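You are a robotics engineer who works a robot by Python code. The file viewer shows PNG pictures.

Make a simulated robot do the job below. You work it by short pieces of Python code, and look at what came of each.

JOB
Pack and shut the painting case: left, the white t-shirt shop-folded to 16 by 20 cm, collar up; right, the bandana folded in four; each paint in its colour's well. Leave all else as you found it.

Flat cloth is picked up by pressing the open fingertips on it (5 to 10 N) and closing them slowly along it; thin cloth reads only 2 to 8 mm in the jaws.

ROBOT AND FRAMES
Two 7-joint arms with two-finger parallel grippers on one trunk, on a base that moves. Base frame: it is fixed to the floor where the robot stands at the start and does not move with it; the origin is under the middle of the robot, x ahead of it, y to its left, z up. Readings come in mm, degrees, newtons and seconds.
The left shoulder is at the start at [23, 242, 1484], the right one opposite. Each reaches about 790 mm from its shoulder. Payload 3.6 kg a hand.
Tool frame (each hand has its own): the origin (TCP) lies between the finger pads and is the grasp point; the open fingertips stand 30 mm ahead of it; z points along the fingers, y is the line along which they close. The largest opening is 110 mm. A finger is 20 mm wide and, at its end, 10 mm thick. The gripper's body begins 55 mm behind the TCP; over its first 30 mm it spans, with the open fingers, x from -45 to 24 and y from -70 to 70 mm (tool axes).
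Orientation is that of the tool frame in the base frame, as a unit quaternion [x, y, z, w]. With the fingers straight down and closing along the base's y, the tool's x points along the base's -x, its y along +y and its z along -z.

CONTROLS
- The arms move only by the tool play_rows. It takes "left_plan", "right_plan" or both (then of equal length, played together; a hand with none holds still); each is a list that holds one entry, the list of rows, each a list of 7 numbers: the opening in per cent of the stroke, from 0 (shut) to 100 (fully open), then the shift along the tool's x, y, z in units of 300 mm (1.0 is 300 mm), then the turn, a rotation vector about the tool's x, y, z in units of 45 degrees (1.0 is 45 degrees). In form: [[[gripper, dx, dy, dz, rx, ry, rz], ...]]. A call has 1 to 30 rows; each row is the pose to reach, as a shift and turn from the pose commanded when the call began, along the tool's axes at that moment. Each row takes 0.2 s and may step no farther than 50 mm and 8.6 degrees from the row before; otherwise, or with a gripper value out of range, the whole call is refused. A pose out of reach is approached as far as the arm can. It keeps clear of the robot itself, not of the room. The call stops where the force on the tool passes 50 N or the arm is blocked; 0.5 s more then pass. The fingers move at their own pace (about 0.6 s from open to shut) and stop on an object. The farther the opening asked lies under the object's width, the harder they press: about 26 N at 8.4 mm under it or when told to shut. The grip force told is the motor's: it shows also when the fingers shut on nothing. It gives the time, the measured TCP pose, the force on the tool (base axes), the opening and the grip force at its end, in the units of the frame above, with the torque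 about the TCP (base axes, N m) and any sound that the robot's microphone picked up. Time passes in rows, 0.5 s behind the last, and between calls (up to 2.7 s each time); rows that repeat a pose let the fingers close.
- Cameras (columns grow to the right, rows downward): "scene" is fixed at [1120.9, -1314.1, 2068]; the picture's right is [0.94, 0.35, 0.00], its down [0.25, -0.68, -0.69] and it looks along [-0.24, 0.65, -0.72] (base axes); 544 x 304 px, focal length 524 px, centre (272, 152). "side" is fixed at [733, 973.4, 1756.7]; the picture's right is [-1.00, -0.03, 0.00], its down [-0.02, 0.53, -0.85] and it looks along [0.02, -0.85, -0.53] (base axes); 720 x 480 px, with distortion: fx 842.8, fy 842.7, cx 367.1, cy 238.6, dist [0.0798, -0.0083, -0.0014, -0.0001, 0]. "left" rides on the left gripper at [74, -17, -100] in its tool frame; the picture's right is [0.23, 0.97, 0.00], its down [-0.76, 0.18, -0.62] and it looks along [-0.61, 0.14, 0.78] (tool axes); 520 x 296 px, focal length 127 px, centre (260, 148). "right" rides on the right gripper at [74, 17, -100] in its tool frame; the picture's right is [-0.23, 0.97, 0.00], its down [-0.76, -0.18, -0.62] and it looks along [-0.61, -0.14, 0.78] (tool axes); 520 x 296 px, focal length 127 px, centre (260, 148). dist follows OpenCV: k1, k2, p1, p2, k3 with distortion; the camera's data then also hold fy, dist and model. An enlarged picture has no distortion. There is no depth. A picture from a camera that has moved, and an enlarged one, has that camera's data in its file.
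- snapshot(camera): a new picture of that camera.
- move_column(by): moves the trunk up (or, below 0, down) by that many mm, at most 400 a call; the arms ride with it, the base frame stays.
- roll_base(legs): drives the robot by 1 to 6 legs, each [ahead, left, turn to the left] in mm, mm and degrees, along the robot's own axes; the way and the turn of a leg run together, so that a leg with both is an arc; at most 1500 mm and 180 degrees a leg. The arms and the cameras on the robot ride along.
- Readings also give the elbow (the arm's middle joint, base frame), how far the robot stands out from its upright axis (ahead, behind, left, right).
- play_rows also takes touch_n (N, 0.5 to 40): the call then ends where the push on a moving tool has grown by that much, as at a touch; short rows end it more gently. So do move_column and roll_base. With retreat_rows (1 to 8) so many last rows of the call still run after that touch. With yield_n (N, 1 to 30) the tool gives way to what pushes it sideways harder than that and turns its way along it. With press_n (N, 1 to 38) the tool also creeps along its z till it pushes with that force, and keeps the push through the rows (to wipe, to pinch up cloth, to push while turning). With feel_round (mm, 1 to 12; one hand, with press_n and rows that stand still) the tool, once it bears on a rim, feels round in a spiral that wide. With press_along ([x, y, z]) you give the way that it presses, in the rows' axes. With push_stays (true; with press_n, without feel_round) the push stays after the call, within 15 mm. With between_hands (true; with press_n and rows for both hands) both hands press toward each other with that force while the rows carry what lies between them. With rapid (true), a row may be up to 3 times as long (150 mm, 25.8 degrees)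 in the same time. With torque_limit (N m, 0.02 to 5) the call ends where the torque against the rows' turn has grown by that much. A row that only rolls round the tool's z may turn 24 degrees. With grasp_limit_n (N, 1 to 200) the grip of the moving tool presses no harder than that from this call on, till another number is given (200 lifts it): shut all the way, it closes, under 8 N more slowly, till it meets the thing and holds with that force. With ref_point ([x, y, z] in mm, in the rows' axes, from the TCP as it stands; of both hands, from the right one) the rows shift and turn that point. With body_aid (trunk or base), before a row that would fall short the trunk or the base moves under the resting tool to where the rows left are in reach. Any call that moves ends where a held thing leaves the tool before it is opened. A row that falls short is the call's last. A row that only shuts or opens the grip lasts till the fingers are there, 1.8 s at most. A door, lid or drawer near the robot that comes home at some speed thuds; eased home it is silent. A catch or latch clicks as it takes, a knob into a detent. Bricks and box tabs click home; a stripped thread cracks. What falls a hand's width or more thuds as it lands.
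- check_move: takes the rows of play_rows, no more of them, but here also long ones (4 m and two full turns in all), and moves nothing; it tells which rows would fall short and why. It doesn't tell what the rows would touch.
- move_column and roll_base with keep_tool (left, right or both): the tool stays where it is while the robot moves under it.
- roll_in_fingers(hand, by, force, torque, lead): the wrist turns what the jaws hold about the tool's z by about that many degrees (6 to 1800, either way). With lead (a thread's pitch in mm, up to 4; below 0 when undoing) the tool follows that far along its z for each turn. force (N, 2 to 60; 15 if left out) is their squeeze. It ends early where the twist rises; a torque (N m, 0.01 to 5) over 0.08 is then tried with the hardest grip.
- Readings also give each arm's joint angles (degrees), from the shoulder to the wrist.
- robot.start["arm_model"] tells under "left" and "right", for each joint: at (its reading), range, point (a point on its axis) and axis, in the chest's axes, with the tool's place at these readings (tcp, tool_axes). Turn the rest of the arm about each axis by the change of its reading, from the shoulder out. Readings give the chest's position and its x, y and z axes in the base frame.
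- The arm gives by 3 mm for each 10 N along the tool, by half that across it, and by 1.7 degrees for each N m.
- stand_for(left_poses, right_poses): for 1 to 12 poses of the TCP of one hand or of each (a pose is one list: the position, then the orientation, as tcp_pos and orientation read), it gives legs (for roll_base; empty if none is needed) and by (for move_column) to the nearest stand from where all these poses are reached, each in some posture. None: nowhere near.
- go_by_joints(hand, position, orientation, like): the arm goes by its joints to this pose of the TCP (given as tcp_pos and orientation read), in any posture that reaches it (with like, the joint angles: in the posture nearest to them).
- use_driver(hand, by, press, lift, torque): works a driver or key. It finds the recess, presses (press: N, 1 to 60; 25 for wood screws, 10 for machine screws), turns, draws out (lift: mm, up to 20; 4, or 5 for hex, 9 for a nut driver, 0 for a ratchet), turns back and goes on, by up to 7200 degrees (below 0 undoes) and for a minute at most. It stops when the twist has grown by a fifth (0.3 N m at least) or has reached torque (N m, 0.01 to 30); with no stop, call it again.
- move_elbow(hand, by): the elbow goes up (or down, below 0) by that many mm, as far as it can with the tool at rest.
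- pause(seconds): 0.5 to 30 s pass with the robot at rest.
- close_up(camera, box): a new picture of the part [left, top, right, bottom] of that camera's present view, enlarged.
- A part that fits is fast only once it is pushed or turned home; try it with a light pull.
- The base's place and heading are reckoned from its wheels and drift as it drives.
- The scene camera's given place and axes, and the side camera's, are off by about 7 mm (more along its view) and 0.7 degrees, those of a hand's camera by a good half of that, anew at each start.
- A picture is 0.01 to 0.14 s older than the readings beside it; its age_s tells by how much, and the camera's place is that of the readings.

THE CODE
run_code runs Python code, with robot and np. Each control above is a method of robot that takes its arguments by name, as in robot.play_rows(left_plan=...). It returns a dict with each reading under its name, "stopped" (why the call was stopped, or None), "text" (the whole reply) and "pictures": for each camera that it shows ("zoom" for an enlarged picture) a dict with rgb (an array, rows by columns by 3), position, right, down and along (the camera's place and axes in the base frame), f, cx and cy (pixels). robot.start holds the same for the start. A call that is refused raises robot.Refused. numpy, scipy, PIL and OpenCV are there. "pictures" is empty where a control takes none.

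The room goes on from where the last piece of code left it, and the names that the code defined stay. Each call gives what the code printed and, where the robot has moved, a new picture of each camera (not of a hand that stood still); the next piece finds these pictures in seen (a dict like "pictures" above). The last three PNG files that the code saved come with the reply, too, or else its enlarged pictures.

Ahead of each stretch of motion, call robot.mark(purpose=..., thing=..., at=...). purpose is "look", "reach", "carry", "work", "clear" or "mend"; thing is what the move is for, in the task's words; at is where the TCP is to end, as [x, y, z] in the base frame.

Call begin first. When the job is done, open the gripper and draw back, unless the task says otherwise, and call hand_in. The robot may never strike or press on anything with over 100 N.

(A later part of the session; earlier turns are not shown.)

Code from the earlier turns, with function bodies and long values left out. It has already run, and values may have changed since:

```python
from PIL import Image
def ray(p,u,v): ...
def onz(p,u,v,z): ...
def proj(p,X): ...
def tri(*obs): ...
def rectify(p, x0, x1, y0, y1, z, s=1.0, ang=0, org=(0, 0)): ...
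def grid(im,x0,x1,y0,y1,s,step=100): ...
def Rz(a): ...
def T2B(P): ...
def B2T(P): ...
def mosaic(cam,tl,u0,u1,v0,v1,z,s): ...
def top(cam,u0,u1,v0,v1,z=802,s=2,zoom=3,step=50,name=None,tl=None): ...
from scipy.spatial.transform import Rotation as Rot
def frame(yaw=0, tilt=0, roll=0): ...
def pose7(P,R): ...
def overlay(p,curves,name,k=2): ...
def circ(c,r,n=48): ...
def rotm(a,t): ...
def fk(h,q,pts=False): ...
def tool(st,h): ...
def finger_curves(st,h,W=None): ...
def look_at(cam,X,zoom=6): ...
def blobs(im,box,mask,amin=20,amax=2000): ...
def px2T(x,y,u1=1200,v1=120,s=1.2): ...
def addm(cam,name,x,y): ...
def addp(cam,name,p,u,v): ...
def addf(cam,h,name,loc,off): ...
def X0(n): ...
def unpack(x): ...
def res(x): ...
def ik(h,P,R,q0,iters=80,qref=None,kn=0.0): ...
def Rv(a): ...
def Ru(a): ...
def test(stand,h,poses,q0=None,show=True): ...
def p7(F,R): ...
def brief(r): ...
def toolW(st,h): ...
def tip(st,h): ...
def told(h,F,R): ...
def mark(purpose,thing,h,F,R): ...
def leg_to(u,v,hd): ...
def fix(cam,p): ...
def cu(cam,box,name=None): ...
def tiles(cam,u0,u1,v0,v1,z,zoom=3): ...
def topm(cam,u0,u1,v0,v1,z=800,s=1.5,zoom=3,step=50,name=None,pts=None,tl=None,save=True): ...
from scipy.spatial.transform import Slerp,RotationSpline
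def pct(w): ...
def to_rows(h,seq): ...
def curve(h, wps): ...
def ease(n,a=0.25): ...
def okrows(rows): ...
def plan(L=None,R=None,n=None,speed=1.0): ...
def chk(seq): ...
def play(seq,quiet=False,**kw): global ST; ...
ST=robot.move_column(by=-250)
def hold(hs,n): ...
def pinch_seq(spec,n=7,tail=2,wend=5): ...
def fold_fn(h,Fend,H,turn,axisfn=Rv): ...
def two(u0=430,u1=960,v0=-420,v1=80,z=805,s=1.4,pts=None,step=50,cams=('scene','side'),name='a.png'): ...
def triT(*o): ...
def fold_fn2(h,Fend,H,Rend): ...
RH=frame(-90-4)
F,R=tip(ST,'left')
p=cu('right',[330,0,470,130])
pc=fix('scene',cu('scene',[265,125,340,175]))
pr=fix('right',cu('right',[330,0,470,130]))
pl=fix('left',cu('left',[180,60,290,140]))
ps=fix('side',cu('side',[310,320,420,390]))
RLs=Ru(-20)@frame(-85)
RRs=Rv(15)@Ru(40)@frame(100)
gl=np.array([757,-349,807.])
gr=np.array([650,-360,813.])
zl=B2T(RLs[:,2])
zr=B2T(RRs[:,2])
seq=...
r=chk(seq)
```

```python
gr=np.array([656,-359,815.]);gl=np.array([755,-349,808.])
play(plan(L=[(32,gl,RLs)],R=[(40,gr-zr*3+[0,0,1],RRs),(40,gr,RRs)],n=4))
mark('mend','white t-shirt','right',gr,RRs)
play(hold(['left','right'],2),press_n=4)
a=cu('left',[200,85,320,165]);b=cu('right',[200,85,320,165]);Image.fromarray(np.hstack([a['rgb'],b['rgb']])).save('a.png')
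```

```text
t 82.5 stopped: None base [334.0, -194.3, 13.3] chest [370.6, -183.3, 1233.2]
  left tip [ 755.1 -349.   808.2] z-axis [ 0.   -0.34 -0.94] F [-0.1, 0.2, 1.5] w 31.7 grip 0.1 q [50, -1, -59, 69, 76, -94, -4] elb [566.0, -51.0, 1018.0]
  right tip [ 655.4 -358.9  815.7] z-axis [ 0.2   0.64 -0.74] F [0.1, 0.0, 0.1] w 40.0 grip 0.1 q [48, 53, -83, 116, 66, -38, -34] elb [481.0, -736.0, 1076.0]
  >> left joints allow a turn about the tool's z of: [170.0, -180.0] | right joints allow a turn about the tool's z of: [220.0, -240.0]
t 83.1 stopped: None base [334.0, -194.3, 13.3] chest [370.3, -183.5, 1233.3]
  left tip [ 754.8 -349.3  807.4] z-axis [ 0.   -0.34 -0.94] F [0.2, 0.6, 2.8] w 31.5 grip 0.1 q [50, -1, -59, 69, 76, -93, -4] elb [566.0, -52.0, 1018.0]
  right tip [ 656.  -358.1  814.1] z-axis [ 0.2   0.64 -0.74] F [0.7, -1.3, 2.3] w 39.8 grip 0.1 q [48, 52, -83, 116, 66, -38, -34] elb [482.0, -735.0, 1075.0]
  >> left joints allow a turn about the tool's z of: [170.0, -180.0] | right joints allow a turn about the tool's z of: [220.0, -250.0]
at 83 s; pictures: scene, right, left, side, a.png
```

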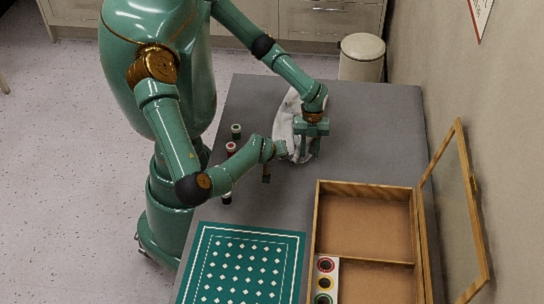

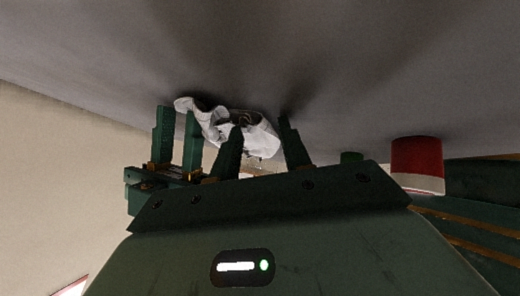

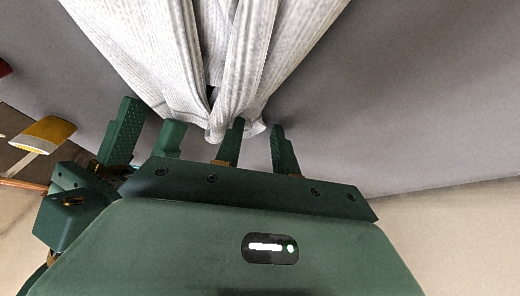

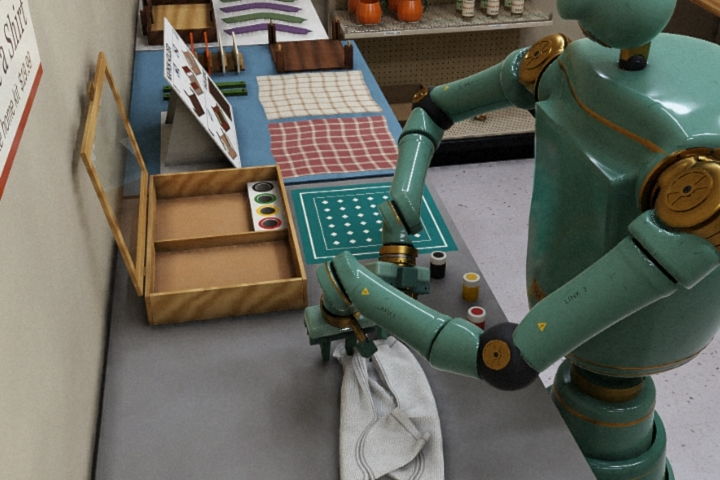

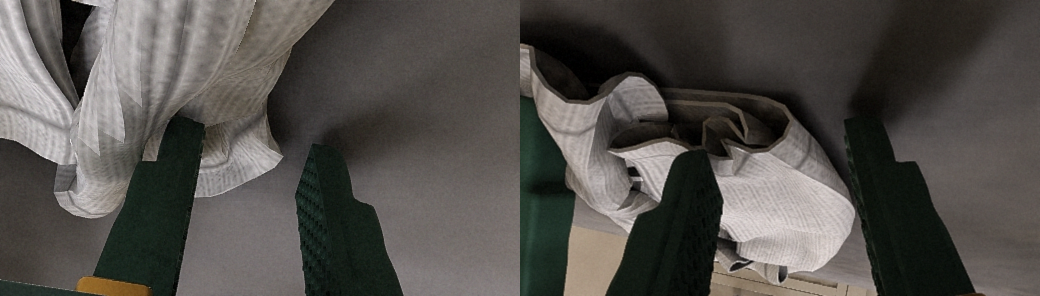

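```python
FL,RL=tip(ST,'left');FR,RR=tip(ST,'right')
ks=[.2,.4,.6,.8,1,1]
play({'left':[(31.5*(1-k),FL+[0,0,-1],RL) for k in ks],'right':[(40*(1-k),FR+[-2*k,0,-.5-4.3*min(k/.9,1)],RR) for k in ks]})
a=cu('left',[190,75,330,175]);b=cu('right',[190,75,330,175]);Image.fromarray(np.hstack([a['rgb'],b['rgb']])).save('a.png')
```

```text
t 84.8 stopped: None base [334.0, -194.3, 13.3] chest [370.4, -183.2, 1233.2]
  left tip [ 754.7 -350.1  807.6] z-axis [-0.01 -0.34 -0.94] F [0.0, -0.2, 3.6] w 2.4 grip 23.6 q [51, -1, -59, 68, 77, -94, -4] elb [567.0, -53.0, 1019.0]
  right tip [ 654.  -357.4  809. ] z-axis [ 0.2   0.64 -0.74] F [0.1, 0.3, -0.1] w 2.2 grip 16.4 q [48, 52, -84, 115, 66, -38, -34] elb [481.0, -734.0, 1073.0]
  >> left joints allow a turn about the tool's z of: [170.0, -180.0] | right joints allow a turn about the tool's z of: [220.0, -250.0]
at 85 s; pictures: scene, right, left, side, a.png
```

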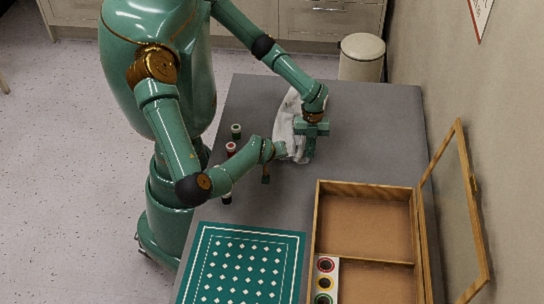

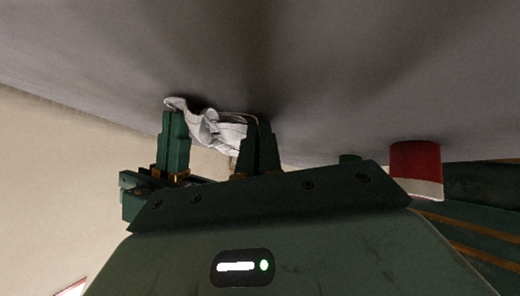

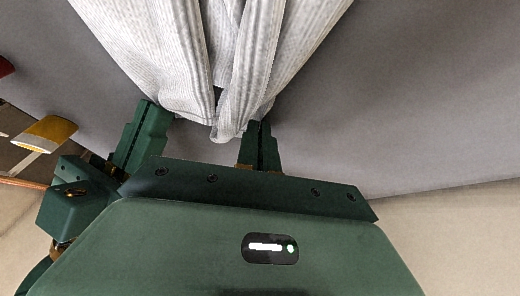

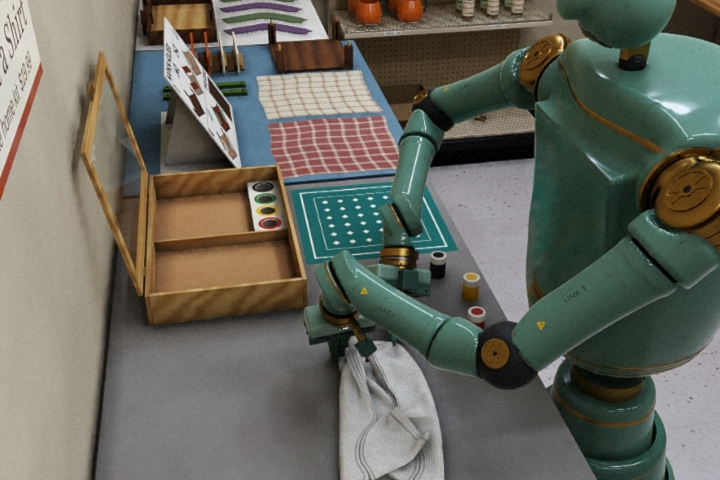

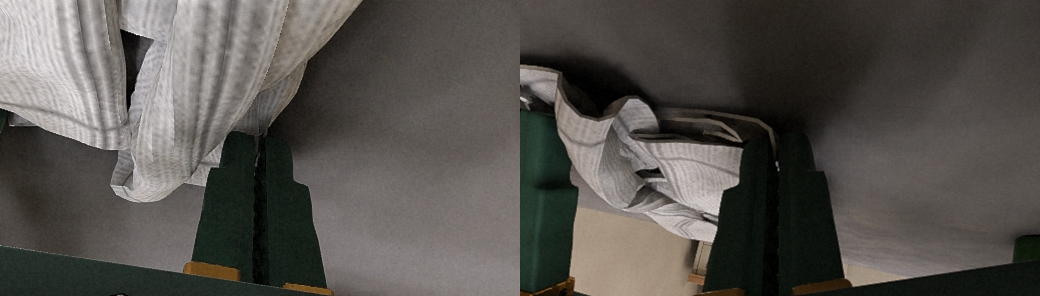

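```python
RL1=Ru(-30)@frame(-92);RR1=Rv(18)@Ru(32)@frame(92)
seq=plan(L=[(0,[758,-338,845],Ru(-24)@frame(-88)),(0,[764,-288,905],RL1)],R=[(0,[646,-342,848],Rv(16)@Ru(37)@frame(97)),(0,[638,-288,907],RR1)],n=8)
r=chk(seq)
if 'every row' in r['text']:
    mark('work','white t-shirt','right',[650,-75,835],RR1);play(seq)
    a=cu('left',[130,40,330,175]);b=cu('right',[150,60,350,195]);Image.fromarray(np.hstack([a['rgb'],b['rgb']])).resize((1560,444),Image.BICUBIC).save('a.png')
    Image.fromarray(cu('scene',[255,95,345,160])['rgb']).resize((1088,608),Image.BICUBIC).save('b.png')
    Image.fromarray(cu('side',[290,310,490,480])['rgb']).save('c.png')
```

```text
8 rows: every row is in reach
t 86.9 stopped: None base [334.0, -194.3, 13.3] chest [370.7, -183.3, 1233.2]
  left tip [ 763.2 -288.1  903.9] z-axis [-0.   -0.49 -0.87] F [-1.8, -1.0, 0.7] w 2.4 grip 24.0 q [52, 14, -52, 89, 93, -101, -6] elb [572.0, 31.0, 1030.0]
  right tip [ 638.3 -287.6  907. ] z-axis [ 0.27  0.53 -0.8 ] F [1.9, 0.7, -0.3] w 2.2 grip 16.1 q [54, 40, -78, 132, 62, -76, 13] elb [532.0, -684.0, 1063.0]
  >> left joints allow a turn about the tool's z of: [160.0, -180.0] | right joints allow a turn about the tool's z of: [190.0, -250.0]
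at 87 s; pictures: scene, right, left, side, a.png, b.png, c.png
```

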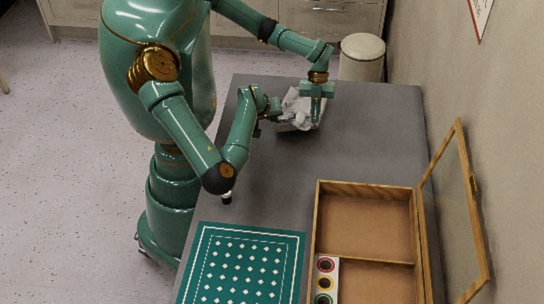

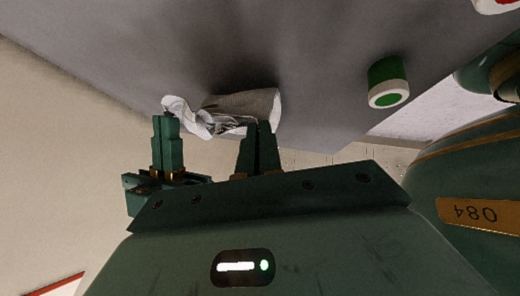

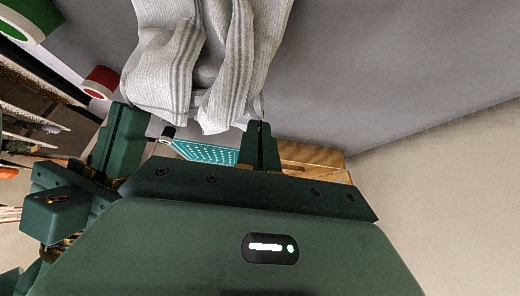

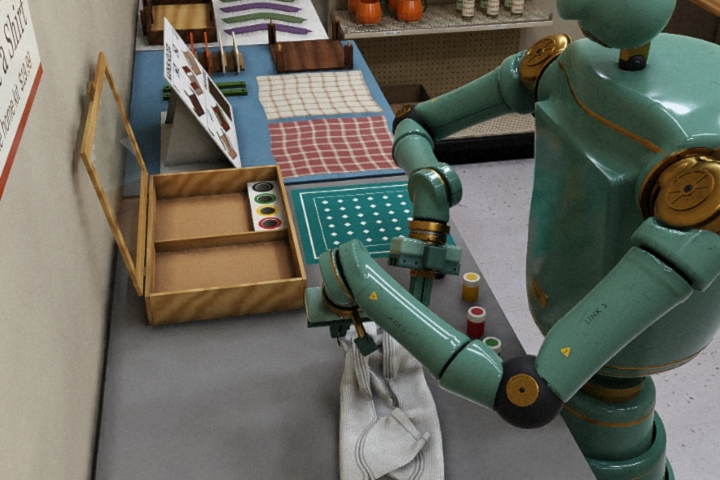

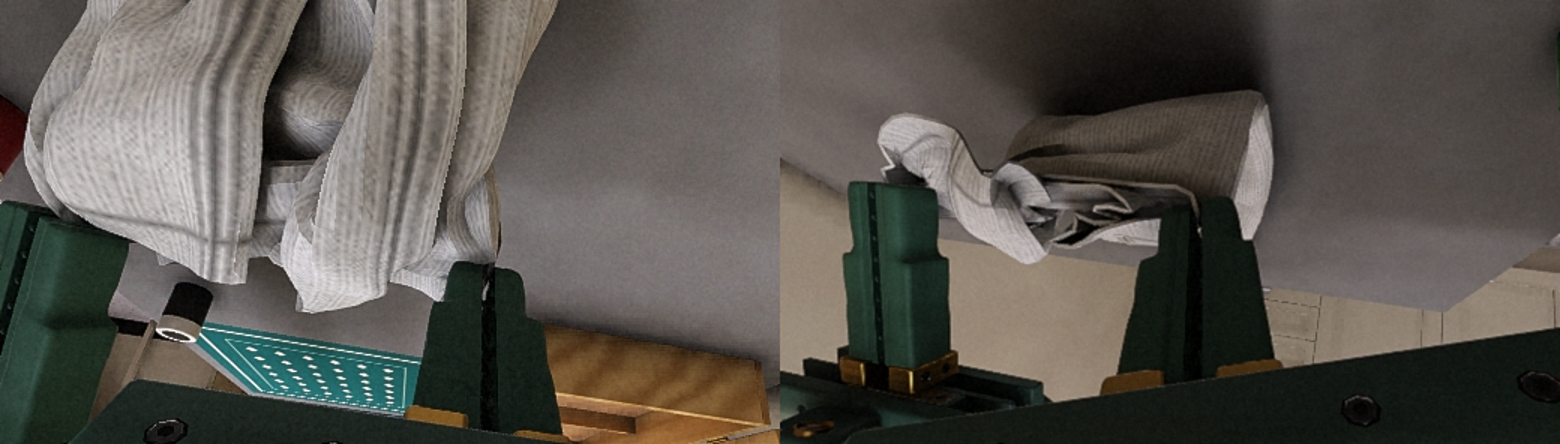

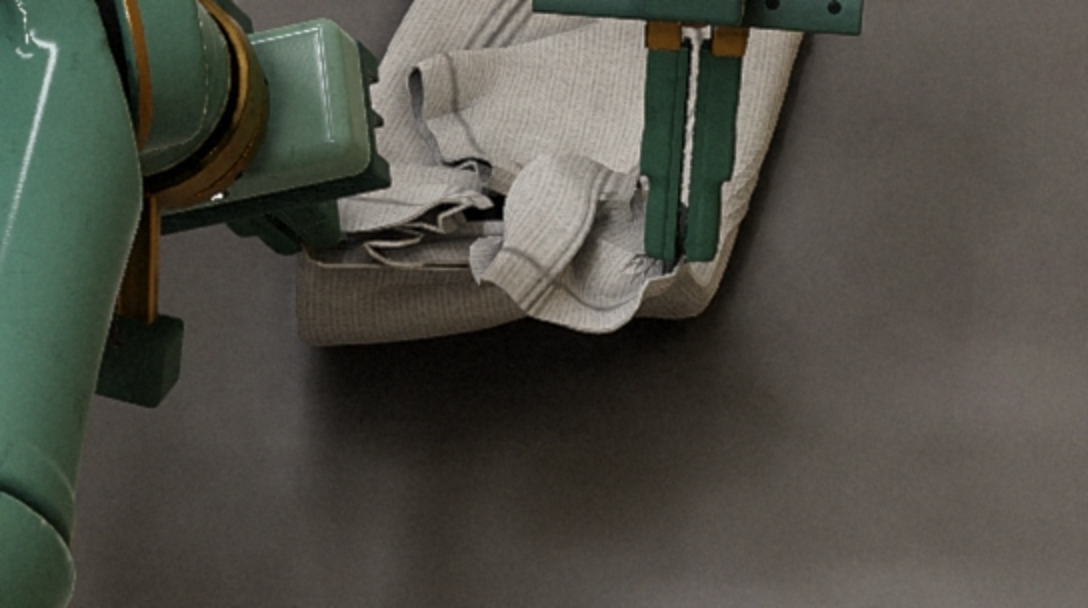

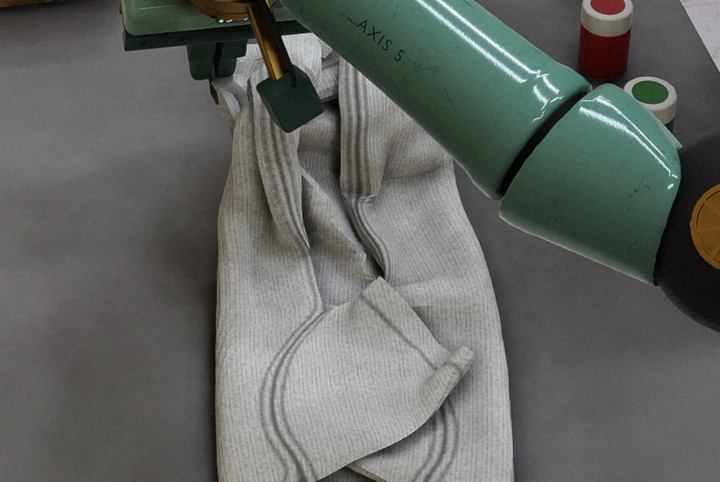

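```python
two(u0=580,u1=860,v0=-320,v1=60,z=804,s=2,step=20,name='a.png')
```

```text
at 87 s; pictures: a.png
```

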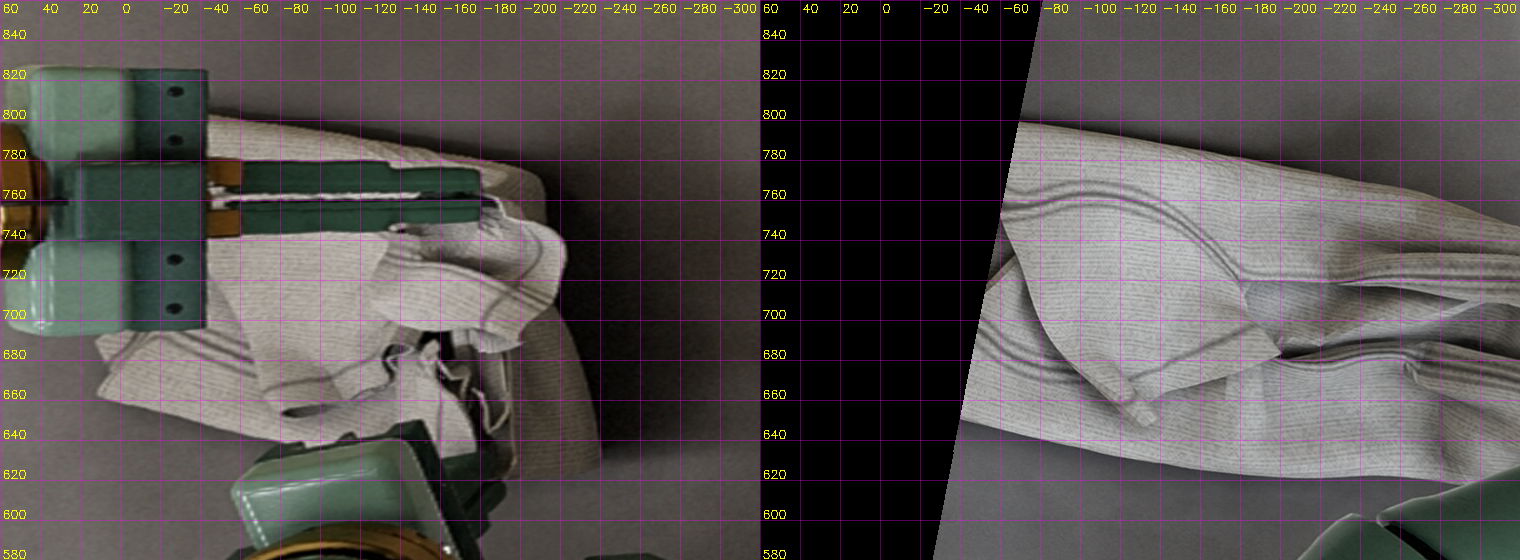

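```python
a_=np.array([.168,.986,0]);n_=np.array([.986,-.168,0]);Cf=np.array([705,-192,0.])
def hemLR(s,z,k):
    c=Cf+a_*s+[0,0,z]
    RLk=Slerp([0,1],Rot.from_matrix([RL1,Rz(-10)@Ru(-56)@frame(-90)]))(k).as_matrix()
    RRk=Slerp([0,1],Rot.from_matrix([RR1,Rz(-10)@Rv(16)@Ru(2)@frame(90)]))(k).as_matrix()
    nn=Rz(6*(1-k))@n_
    return (0,c+nn*61.3,RLk),(0,c-nn*61.3,RRk)
W=[hemLR(-35,934,.2),hemLR(25,932,.48),hemLR(78,898,.76),hemLR(114,848,1)]
seq=plan(L=[w[0] for w in W],R=[w[1] for w in W],n=13);r=chk(seq)
d=[np.linalg.norm(l[1]-rr[1]) for l,rr in zip(seq['left'],seq['right'])];print(np.round(d,1))
e=hemLR(135,838,1);r2=chk({'left':[e[0]],'right':[e[1]]})
```

```text
13 rows: right hand would fall short: row 13 (row 13: joint 2 at its end (1 is at the shoulder); short by 8.0 mm and 1.0 degrees; no clear posture reaches the last pose from here; it does with the base 71.0 mm ahead and 71.0 to the left; it does with the tool turned by [14.0, 1.0, 4.0] degrees about the base axes; with body_aid the robot looks for a place from which the rows are in reach)
[124.1 123.1 122.4 122.4 123.  123.  122.8 122.7 122.7 122.7 122.6 122.6
 122.6]
1 rows: right hand would fall short: row 1 (row 1: joint 2 at its end (1 is at the shoulder); short by 21.0 mm and 3.0 degrees; no clear posture reaches the last pose from here; it does with the base 71.0 mm ahead and 71.0 to the left; it does with the tool turned by [29.0, 2.0, 8.0] degrees about the base axes; with body_aid the robot looks for a place from which the rows are in reach)
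at 87 s; pictures: scene, side
```

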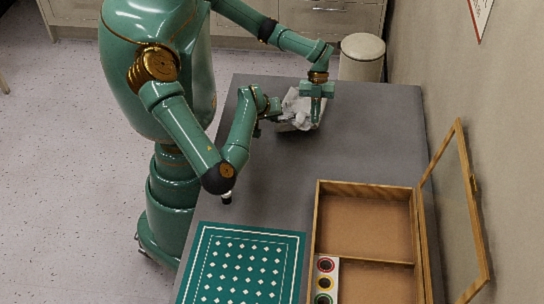

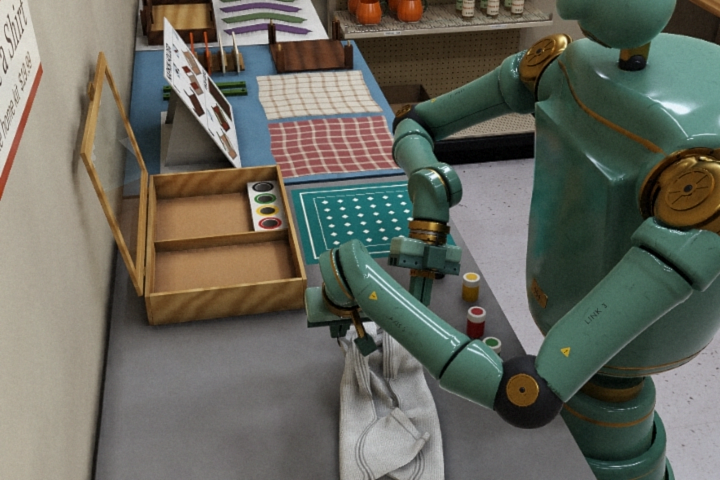

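```python
RLe=Rz(-10)@Ru(-56)@frame(-90);RRe=Rv(16)@Ru(9)@frame(80)
def hemLR(s,z,k):
    c=Cf+a_*s+[0,0,z]
    RLk=Slerp([0,1],Rot.from_matrix([RL1,RLe]))(k).as_matrix()
    RRk=Slerp([0,1],Rot.from_matrix([RR1,RRe]))(k).as_matrix()
    nn=Rz(6*(1-k))@n_
    return (0,c+nn*61.3,RLk),(0,c-nn*61.3,RRk)
W=[hemLR(-35,934,.2),hemLR(25,932,.48),hemLR(78,898,.76),hemLR(112,852,1)]
seq=plan(L=[w[0] for w in W],R=[w[1] for w in W],n=13);r=chk(seq)
e=hemLR(130,840,1);r2=chk({'left':[e[0]],'right':[e[1]]})
if 'every row' in r['text']:
    play(seq)
    two(u0=580,u1=860,v0=-280,v1=60,z=812,s=2,step=20,name='a.png')
    Image.fromarray(cu('scene',[255,75,345,140])['rgb']).resize((1088,608),Image.BICUBIC).save('b.png')
    a=cu('left',[130,40,330,175]);b=cu('right',[150,20,350,155]);Image.fromarray(np.hstack([a['rgb'],b['rgb']])).resize((1560,444),Image.BICUBIC).save('c.png')
```

```text
13 rows: every row is in reach
1 rows: every row is in reach
t 90.2 stopped: None base [334.0, -194.3, 13.3] chest [370.5, -183.0, 1233.5]
  left tip [784.1 -91.9 850.9] z-axis [-0.14 -0.82 -0.56] F [-0.9, -1.3, 1.1] w 2.2 grip 23.5 q [42, 28, -29, 61, 128, -108, -59] elb [525.0, 111.0, 1018.0]
  right tip [663.6 -71.4 851.3] z-axis [ 0.27  0.16 -0.95] F [0.7, 0.2, 0.1] w 2.2 grip 16.1 q [63, -17, -89, 75, 71, -100, 41] elb [580.0, -389.0, 1072.0]
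  >> left joints allow a turn about the tool's z of: [130.0, -250.0] | right joints allow a turn about the tool's z of: [110.0, -210.0]
at 91 s; pictures: scene, right, left, side, a.png, b.png, c.png
```

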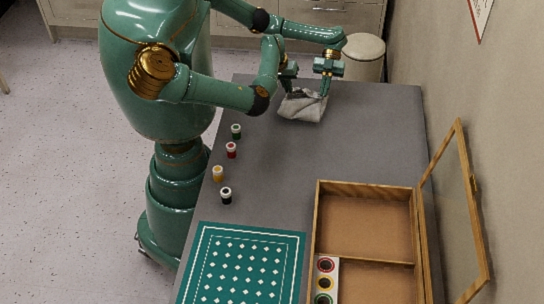

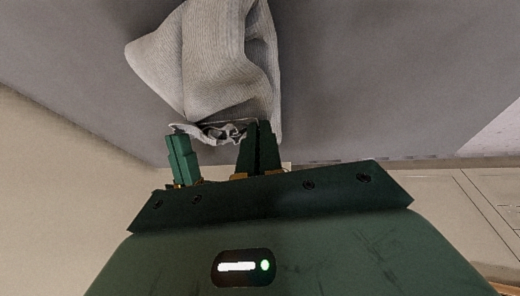

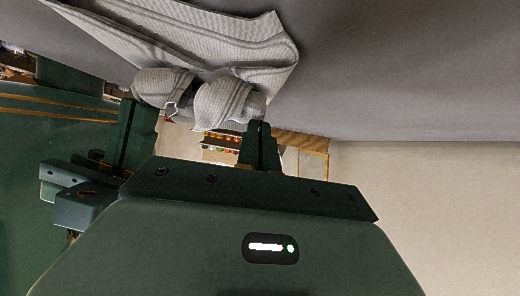

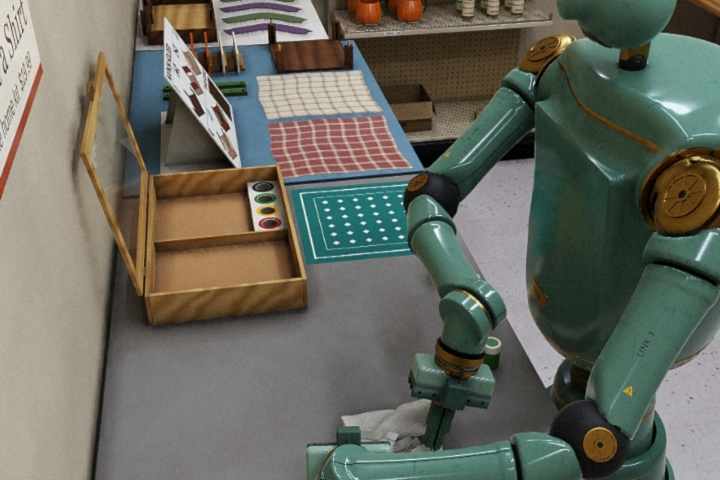

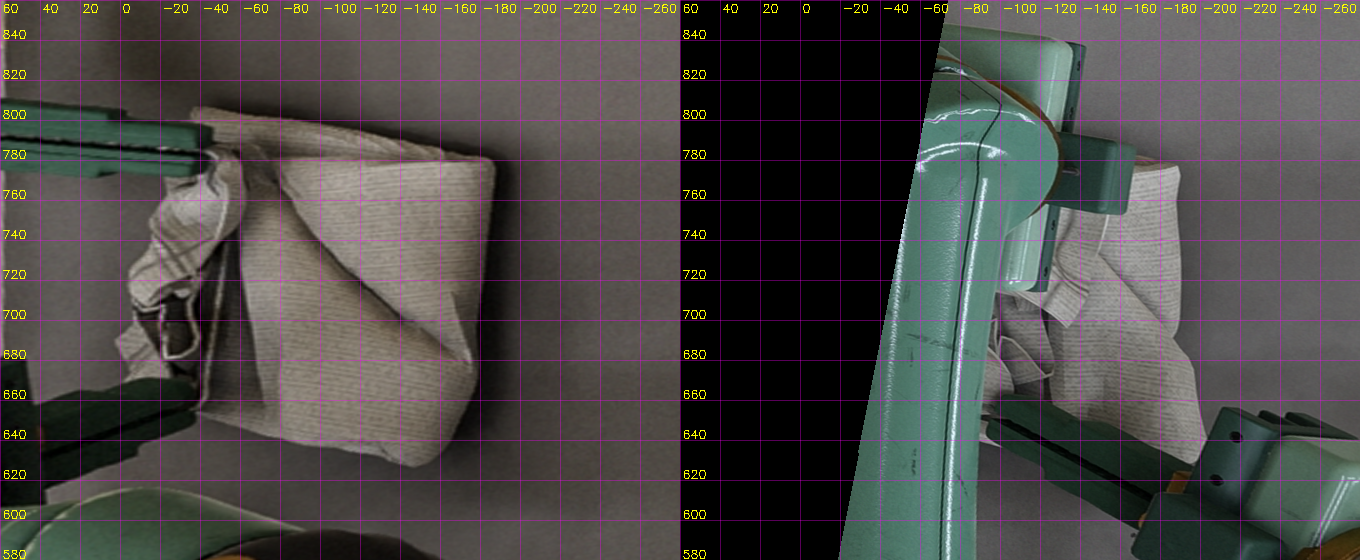

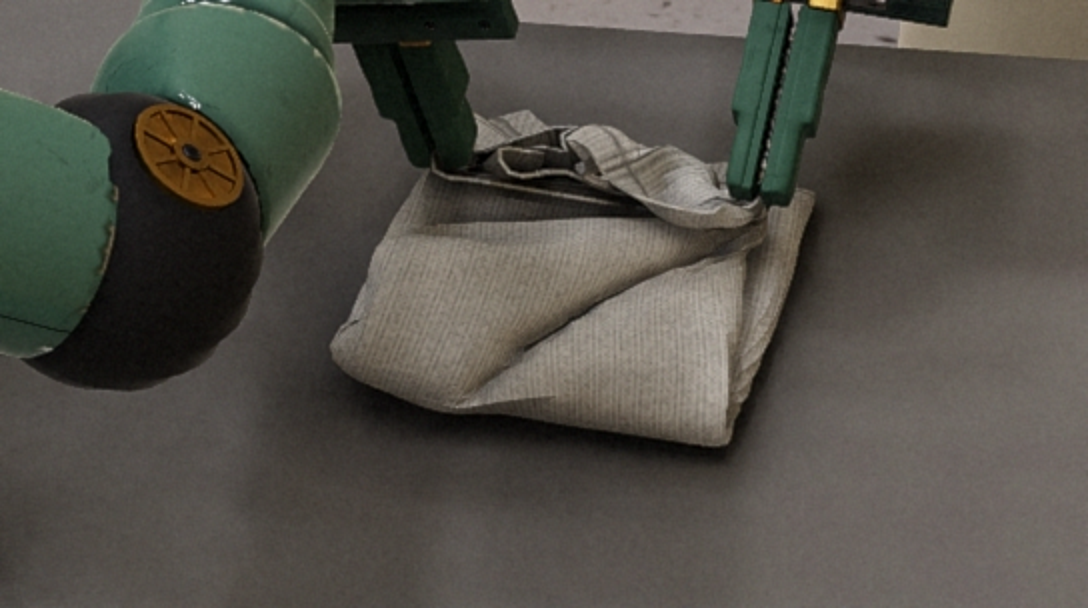

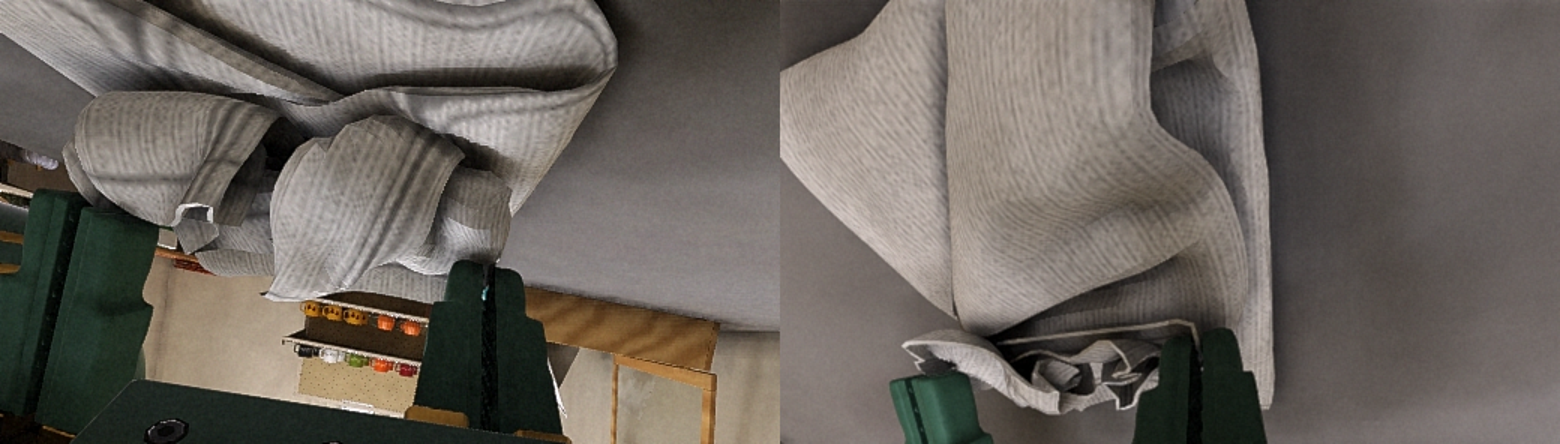

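```python
for ru in (9,14,20,26):
    RRe2=Rv(14)@Ru(ru)@frame(78)
    seq=plan(L=[(0,[787.5,-68,840],Rz(-13)@Ru(-58)@frame(-90))],R=[(0,[670,-35,840],RRe2)],n=5);r=chk(seq)
    if 'every row' in r['text']: break
if 'every row' in r['text']:
    play(seq)
    two(u0=580,u1=860,v0=-280,v1=60,z=812,s=2,step=20,name='a.png')
    Image.fromarray(cu('scene',[255,75,345,140])['rgb']).resize((1088,608),Image.BICUBIC).save('b.png')
    a=cu('left',[130,40,330,175]);b=cu('right',[150,20,350,155]);Image.fromarray(np.hstack([a['rgb'],b['rgb']])).resize((1560,444),Image.BICUBIC).save('c.png')
```

```text
5 rows: right hand would fall short: row 5 (row 5: joint 2 at its end (1 is at the shoulder); short by 7.0 mm and 0.0 degrees; no clear posture reaches the last pose from here; it does with the base 71.0 mm ahead and 71.0 to the left; it does with the tool turned by [10.0, 11.0, 4.0] degrees about the base axes; with body_aid the robot looks for a place from which the rows are in reach)
5 rows: every row is in reach
t 93.7 stopped: None base [334.0, -194.3, 13.3] chest [370.6, -183.1, 1233.5]
  left tip [788.1 -68.5 840.7] z-axis [-0.19 -0.83 -0.53] F [-0.6, -1.4, 1.0] w 2.2 grip 23.3 q [47, 26, -29, 47, 133, -116, -66] elb [546.0, 101.0, 1031.0]
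  right tip [670.6 -35.6 840.5] z-axis [ 0.24  0.24 -0.94] F [0.7, -0.2, -0.2] w 2.2 grip 16.0 q [61, -21, -88, 65, 67, -89, 34] elb [568.0, -368.0, 1070.0]
  >> left joints allow a turn about the tool's z of: [120.0, -250.0] | right joints allow a turn about the tool's z of: [60.0, -210.0]
at 95 s; pictures: scene, right, left, side, a.png, b.png, c.png
```

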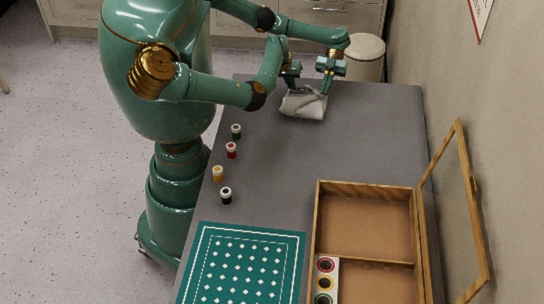

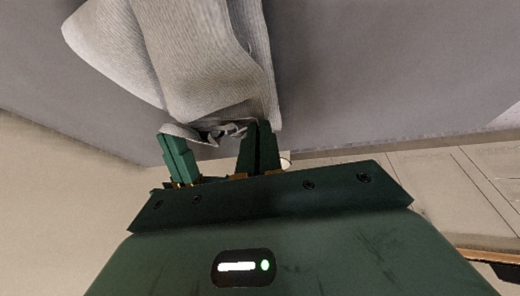

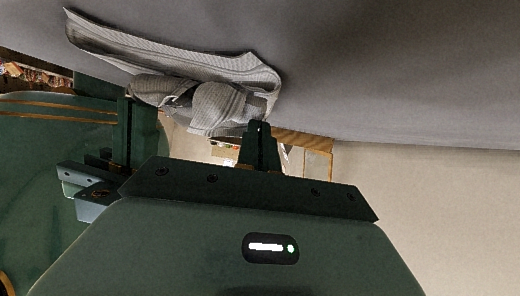

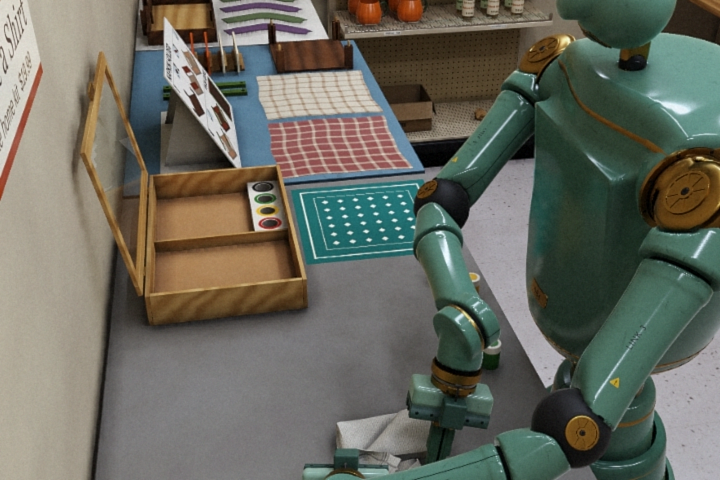

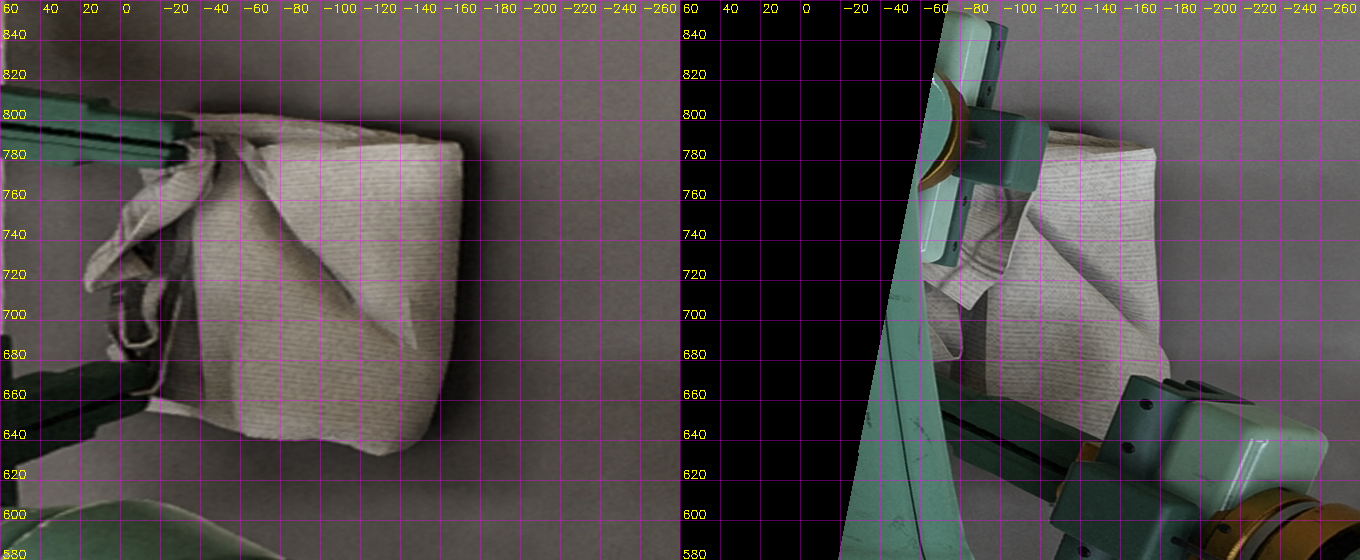

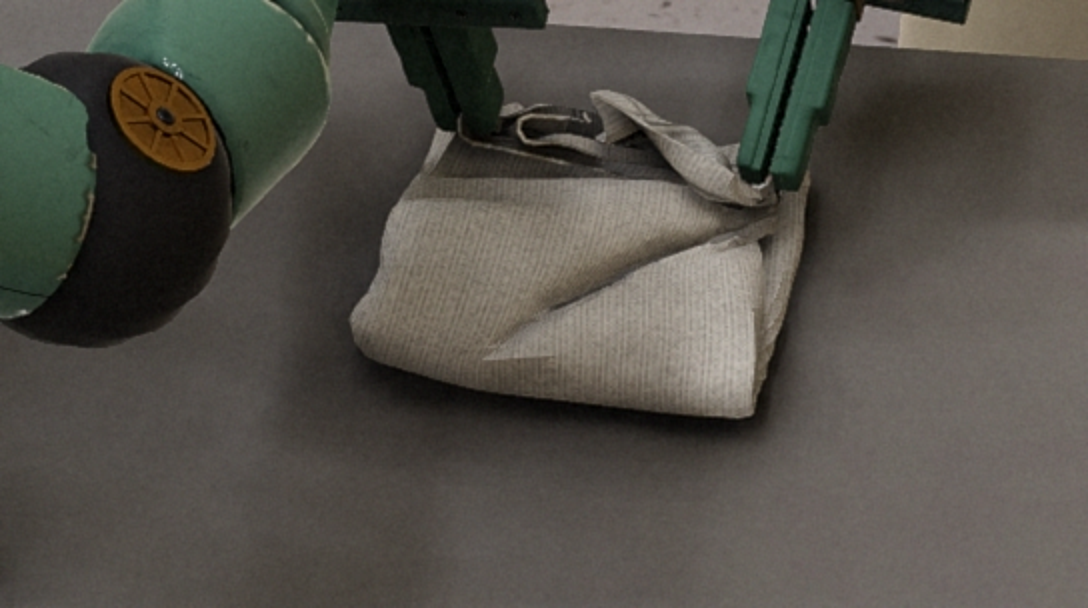

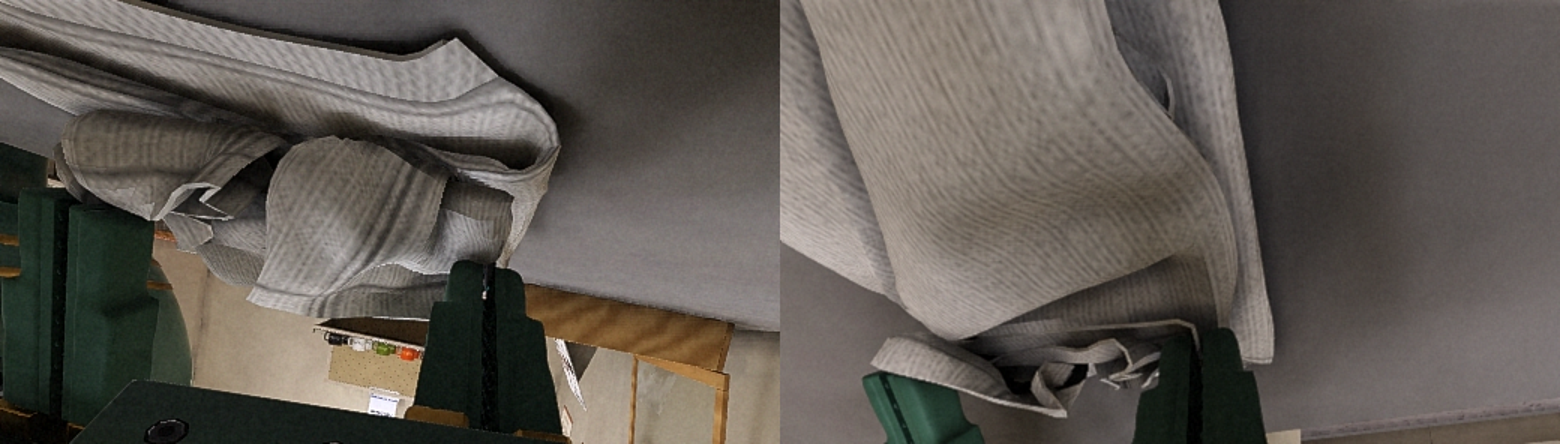

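```python
FL,RL=tip(ST,'left');FR,RR=tip(ST,'right')
seqA={'left':[(10,FL,RL),(18,FL+[2,2,1],RL),(22,FL+[8,8,8],RL),(26,FL+[14,14,24],Ru(4)@RL),(30,FL+[16,10,48],Ru(10)@RL),(34,FL+[14,-4,66],Ru(17)@RL),(36,FL+[12,-16,74],Ru(22)@RL)],
      'right':[(10,FR,RR),(18,FR+[-2,0,1],RR),(22,FR+[-8,0,8],RR),(26,FR+[-14,-2,24],RR),(30,FR+[-18,-16,46],RR),(34,FR+[-22,-46,62],Rz(-4)@RR),(36,FR+[-24,-68,68],Rz(-8)@RR)]}
r=chk(seqA)
if 'every row' in r['text']:
    mark('clear','white t-shirt','right',*seqA['right'][-1][1:]);play(seqA)
    two(u0=580,u1=860,v0=-280,v1=60,z=815,s=2,step=20,name='a.png')
    Image.fromarray(cu('scene',[255,75,345,140])['rgb']).resize((1088,608),Image.BICUBIC).save('b.png')
    a=cu('left',[130,10,360,145]);b=cu('right',[110,20,350,155]);Image.fromarray(np.hstack([a['rgb'],b['rgb']])).resize((1560,444),Image.BICUBIC).save('c.png')
```

```text
7 rows: every row is in reach
t 97.9 stopped: None base [334.0, -194.3, 13.3] chest [370.6, -182.9, 1233.4]
  left tip [799.9 -84.  914. ] z-axis [-0.2  -0.57 -0.8 ] F [0.2, -0.5, 0.3] w 34.3 grip 0.0 q [55, 31, -41, 71, 126, -117, -35] elb [563.0, 124.0, 1068.0]
  right tip [ 646.7 -102.8  908.7] z-axis [ 0.27  0.2  -0.94] F [-0.1, 0.0, -0.2] w 36.5 grip 0.1 q [65, -9, -85, 94, 79, -111, 61] elb [599.0, -428.0, 1078.0]
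  >> left joints allow a turn about the tool's z of: [160.0, -240.0] | right joints allow a turn about the tool's z of: [120.0, -230.0]
at 98 s; pictures: scene, right, left, side, a.png, b.png, c.png
```

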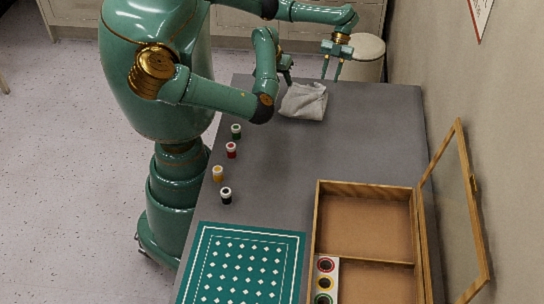

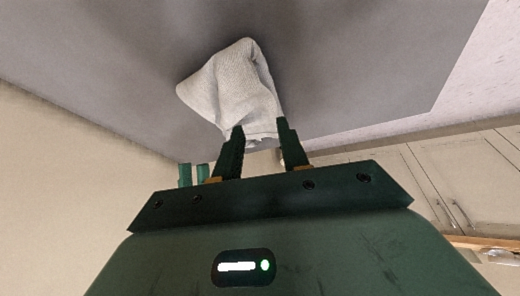

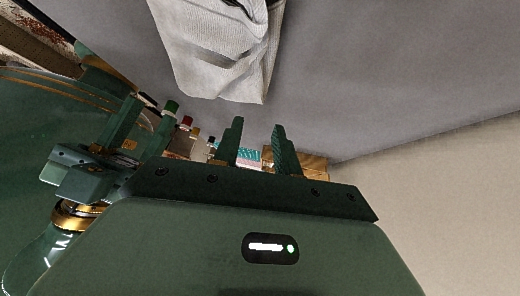

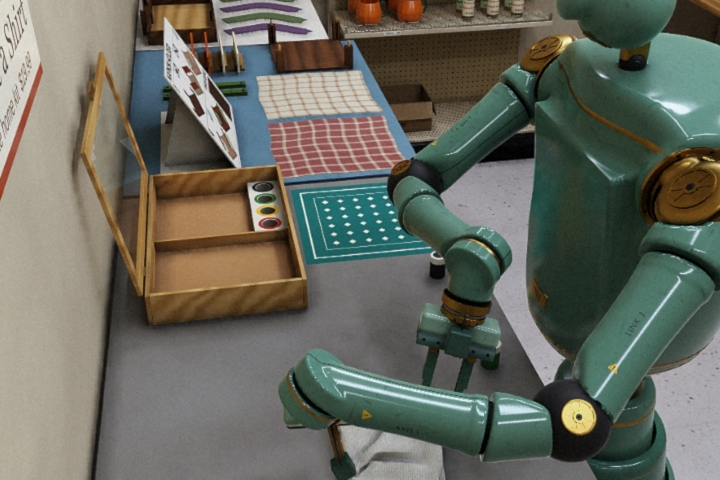

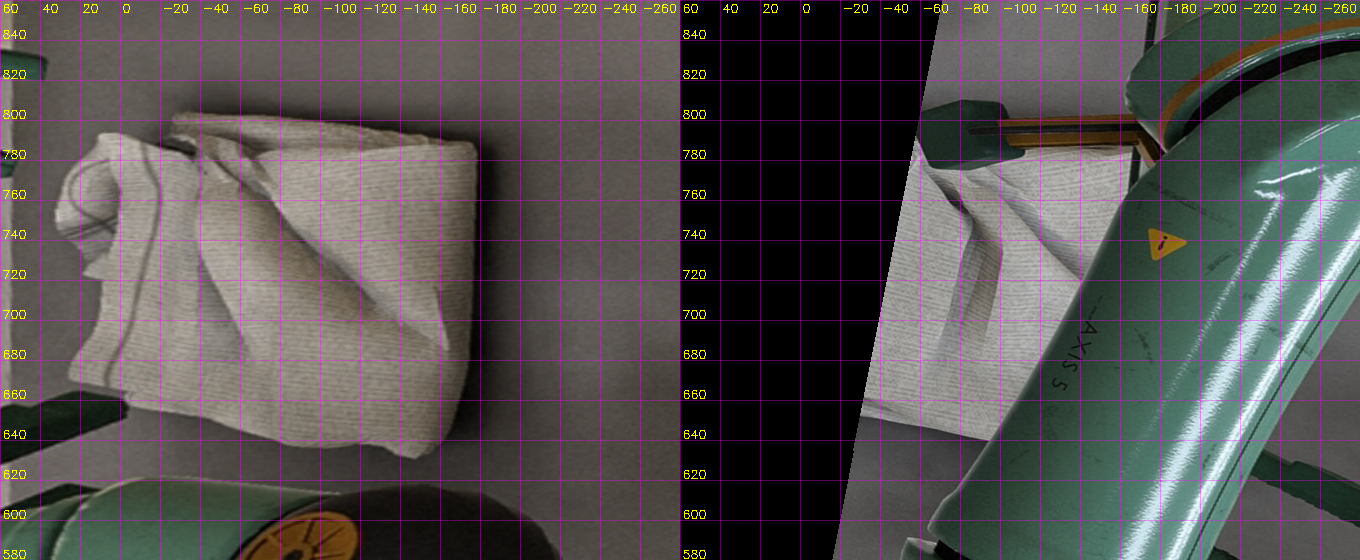

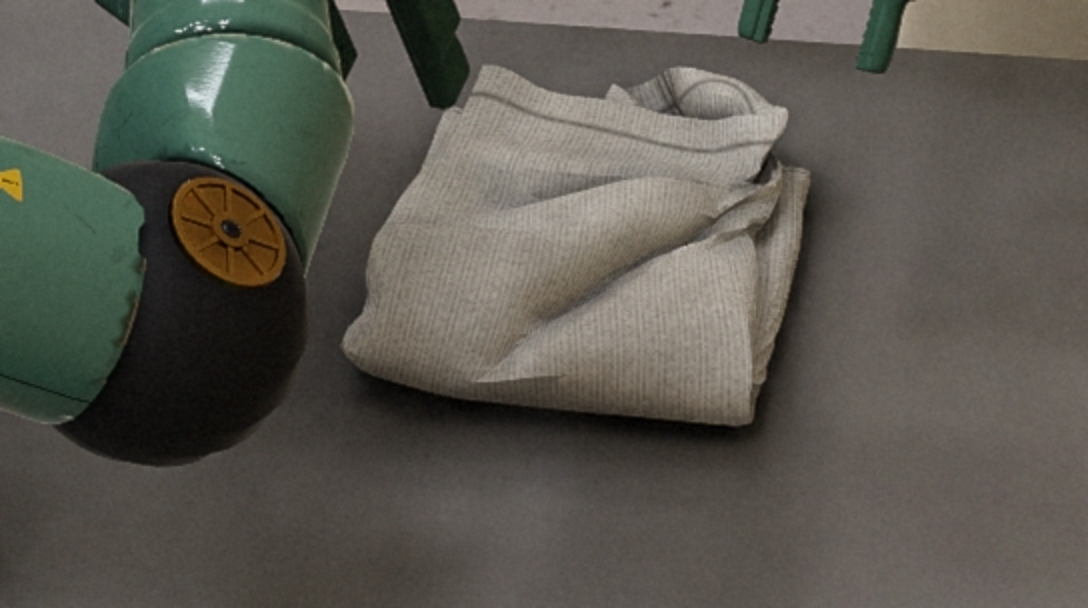

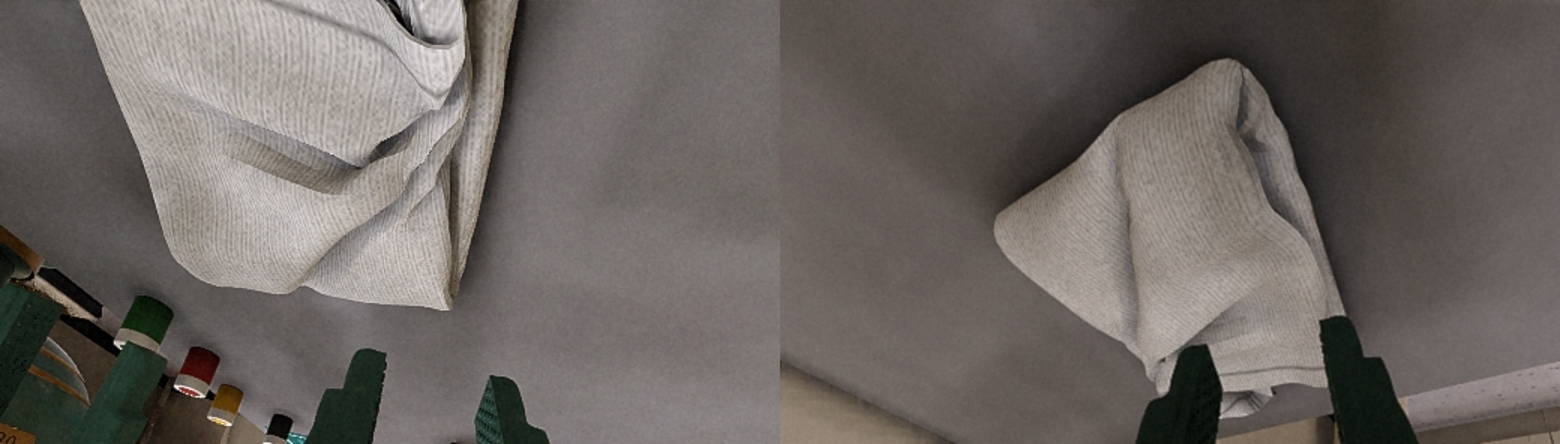

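```python
pc=fix('scene',cu('scene',[255,75,345,140]));pl=fix('left',cu('left',[130,10,360,145]));pr=fix('right',cu('right',[110,20,350,155]))
def Lx(x,y): return (pl,x/1.5,y/1.5)
def Rx(x,y): return (pr,(x-780)/1.5,y/1.5)
def Sx(x,y): return (pc,x/2,y/2)
print('pleat apex',triT(Sx(478,381),Lx(303,286),Rx(1115,120)))
print('far fold corner',triT(Sx(752,420),Lx(450,308),Rx(996,222)))
print('near fold corner',triT(Sx(345,345),Lx(175,258),Rx(1232,62)))
print('hem far corner',triT(Sx(787,112),Lx(440,45)))
print('hem near corner',triT(Sx(482,66),Rx(1326,386)))
print('bump',triT(Sx(650,176),Lx(335,193),Rx(1255,283)))
two(u0=600,u1=830,v0=-220,v1=50,z=825,s=2,step=20,name='a.png',cams=('left','right','scene'))
```

```text
pleat apex (array([ 687.3, -173.1,  821.8]), [2.2, 1.9, 0.6])
far fold corner (array([ 786.7, -175. ,  816.7]), [2.2, 2.6, 1.0])
near fold corner (array([ 628.5, -159.5,  829.3]), [6.6, 12.0, 6.4])
hem far corner (array([790.1, -25.5, 842.9]), [3.1, 3.1])
hem near corner (array([672.3,  -9.4, 844.5]), [1.8, 1.8])
bump (array([722.9, -74.9, 825.8]), [25.1, 20.2, 37.6])
at 98 s; pictures: a.png
```

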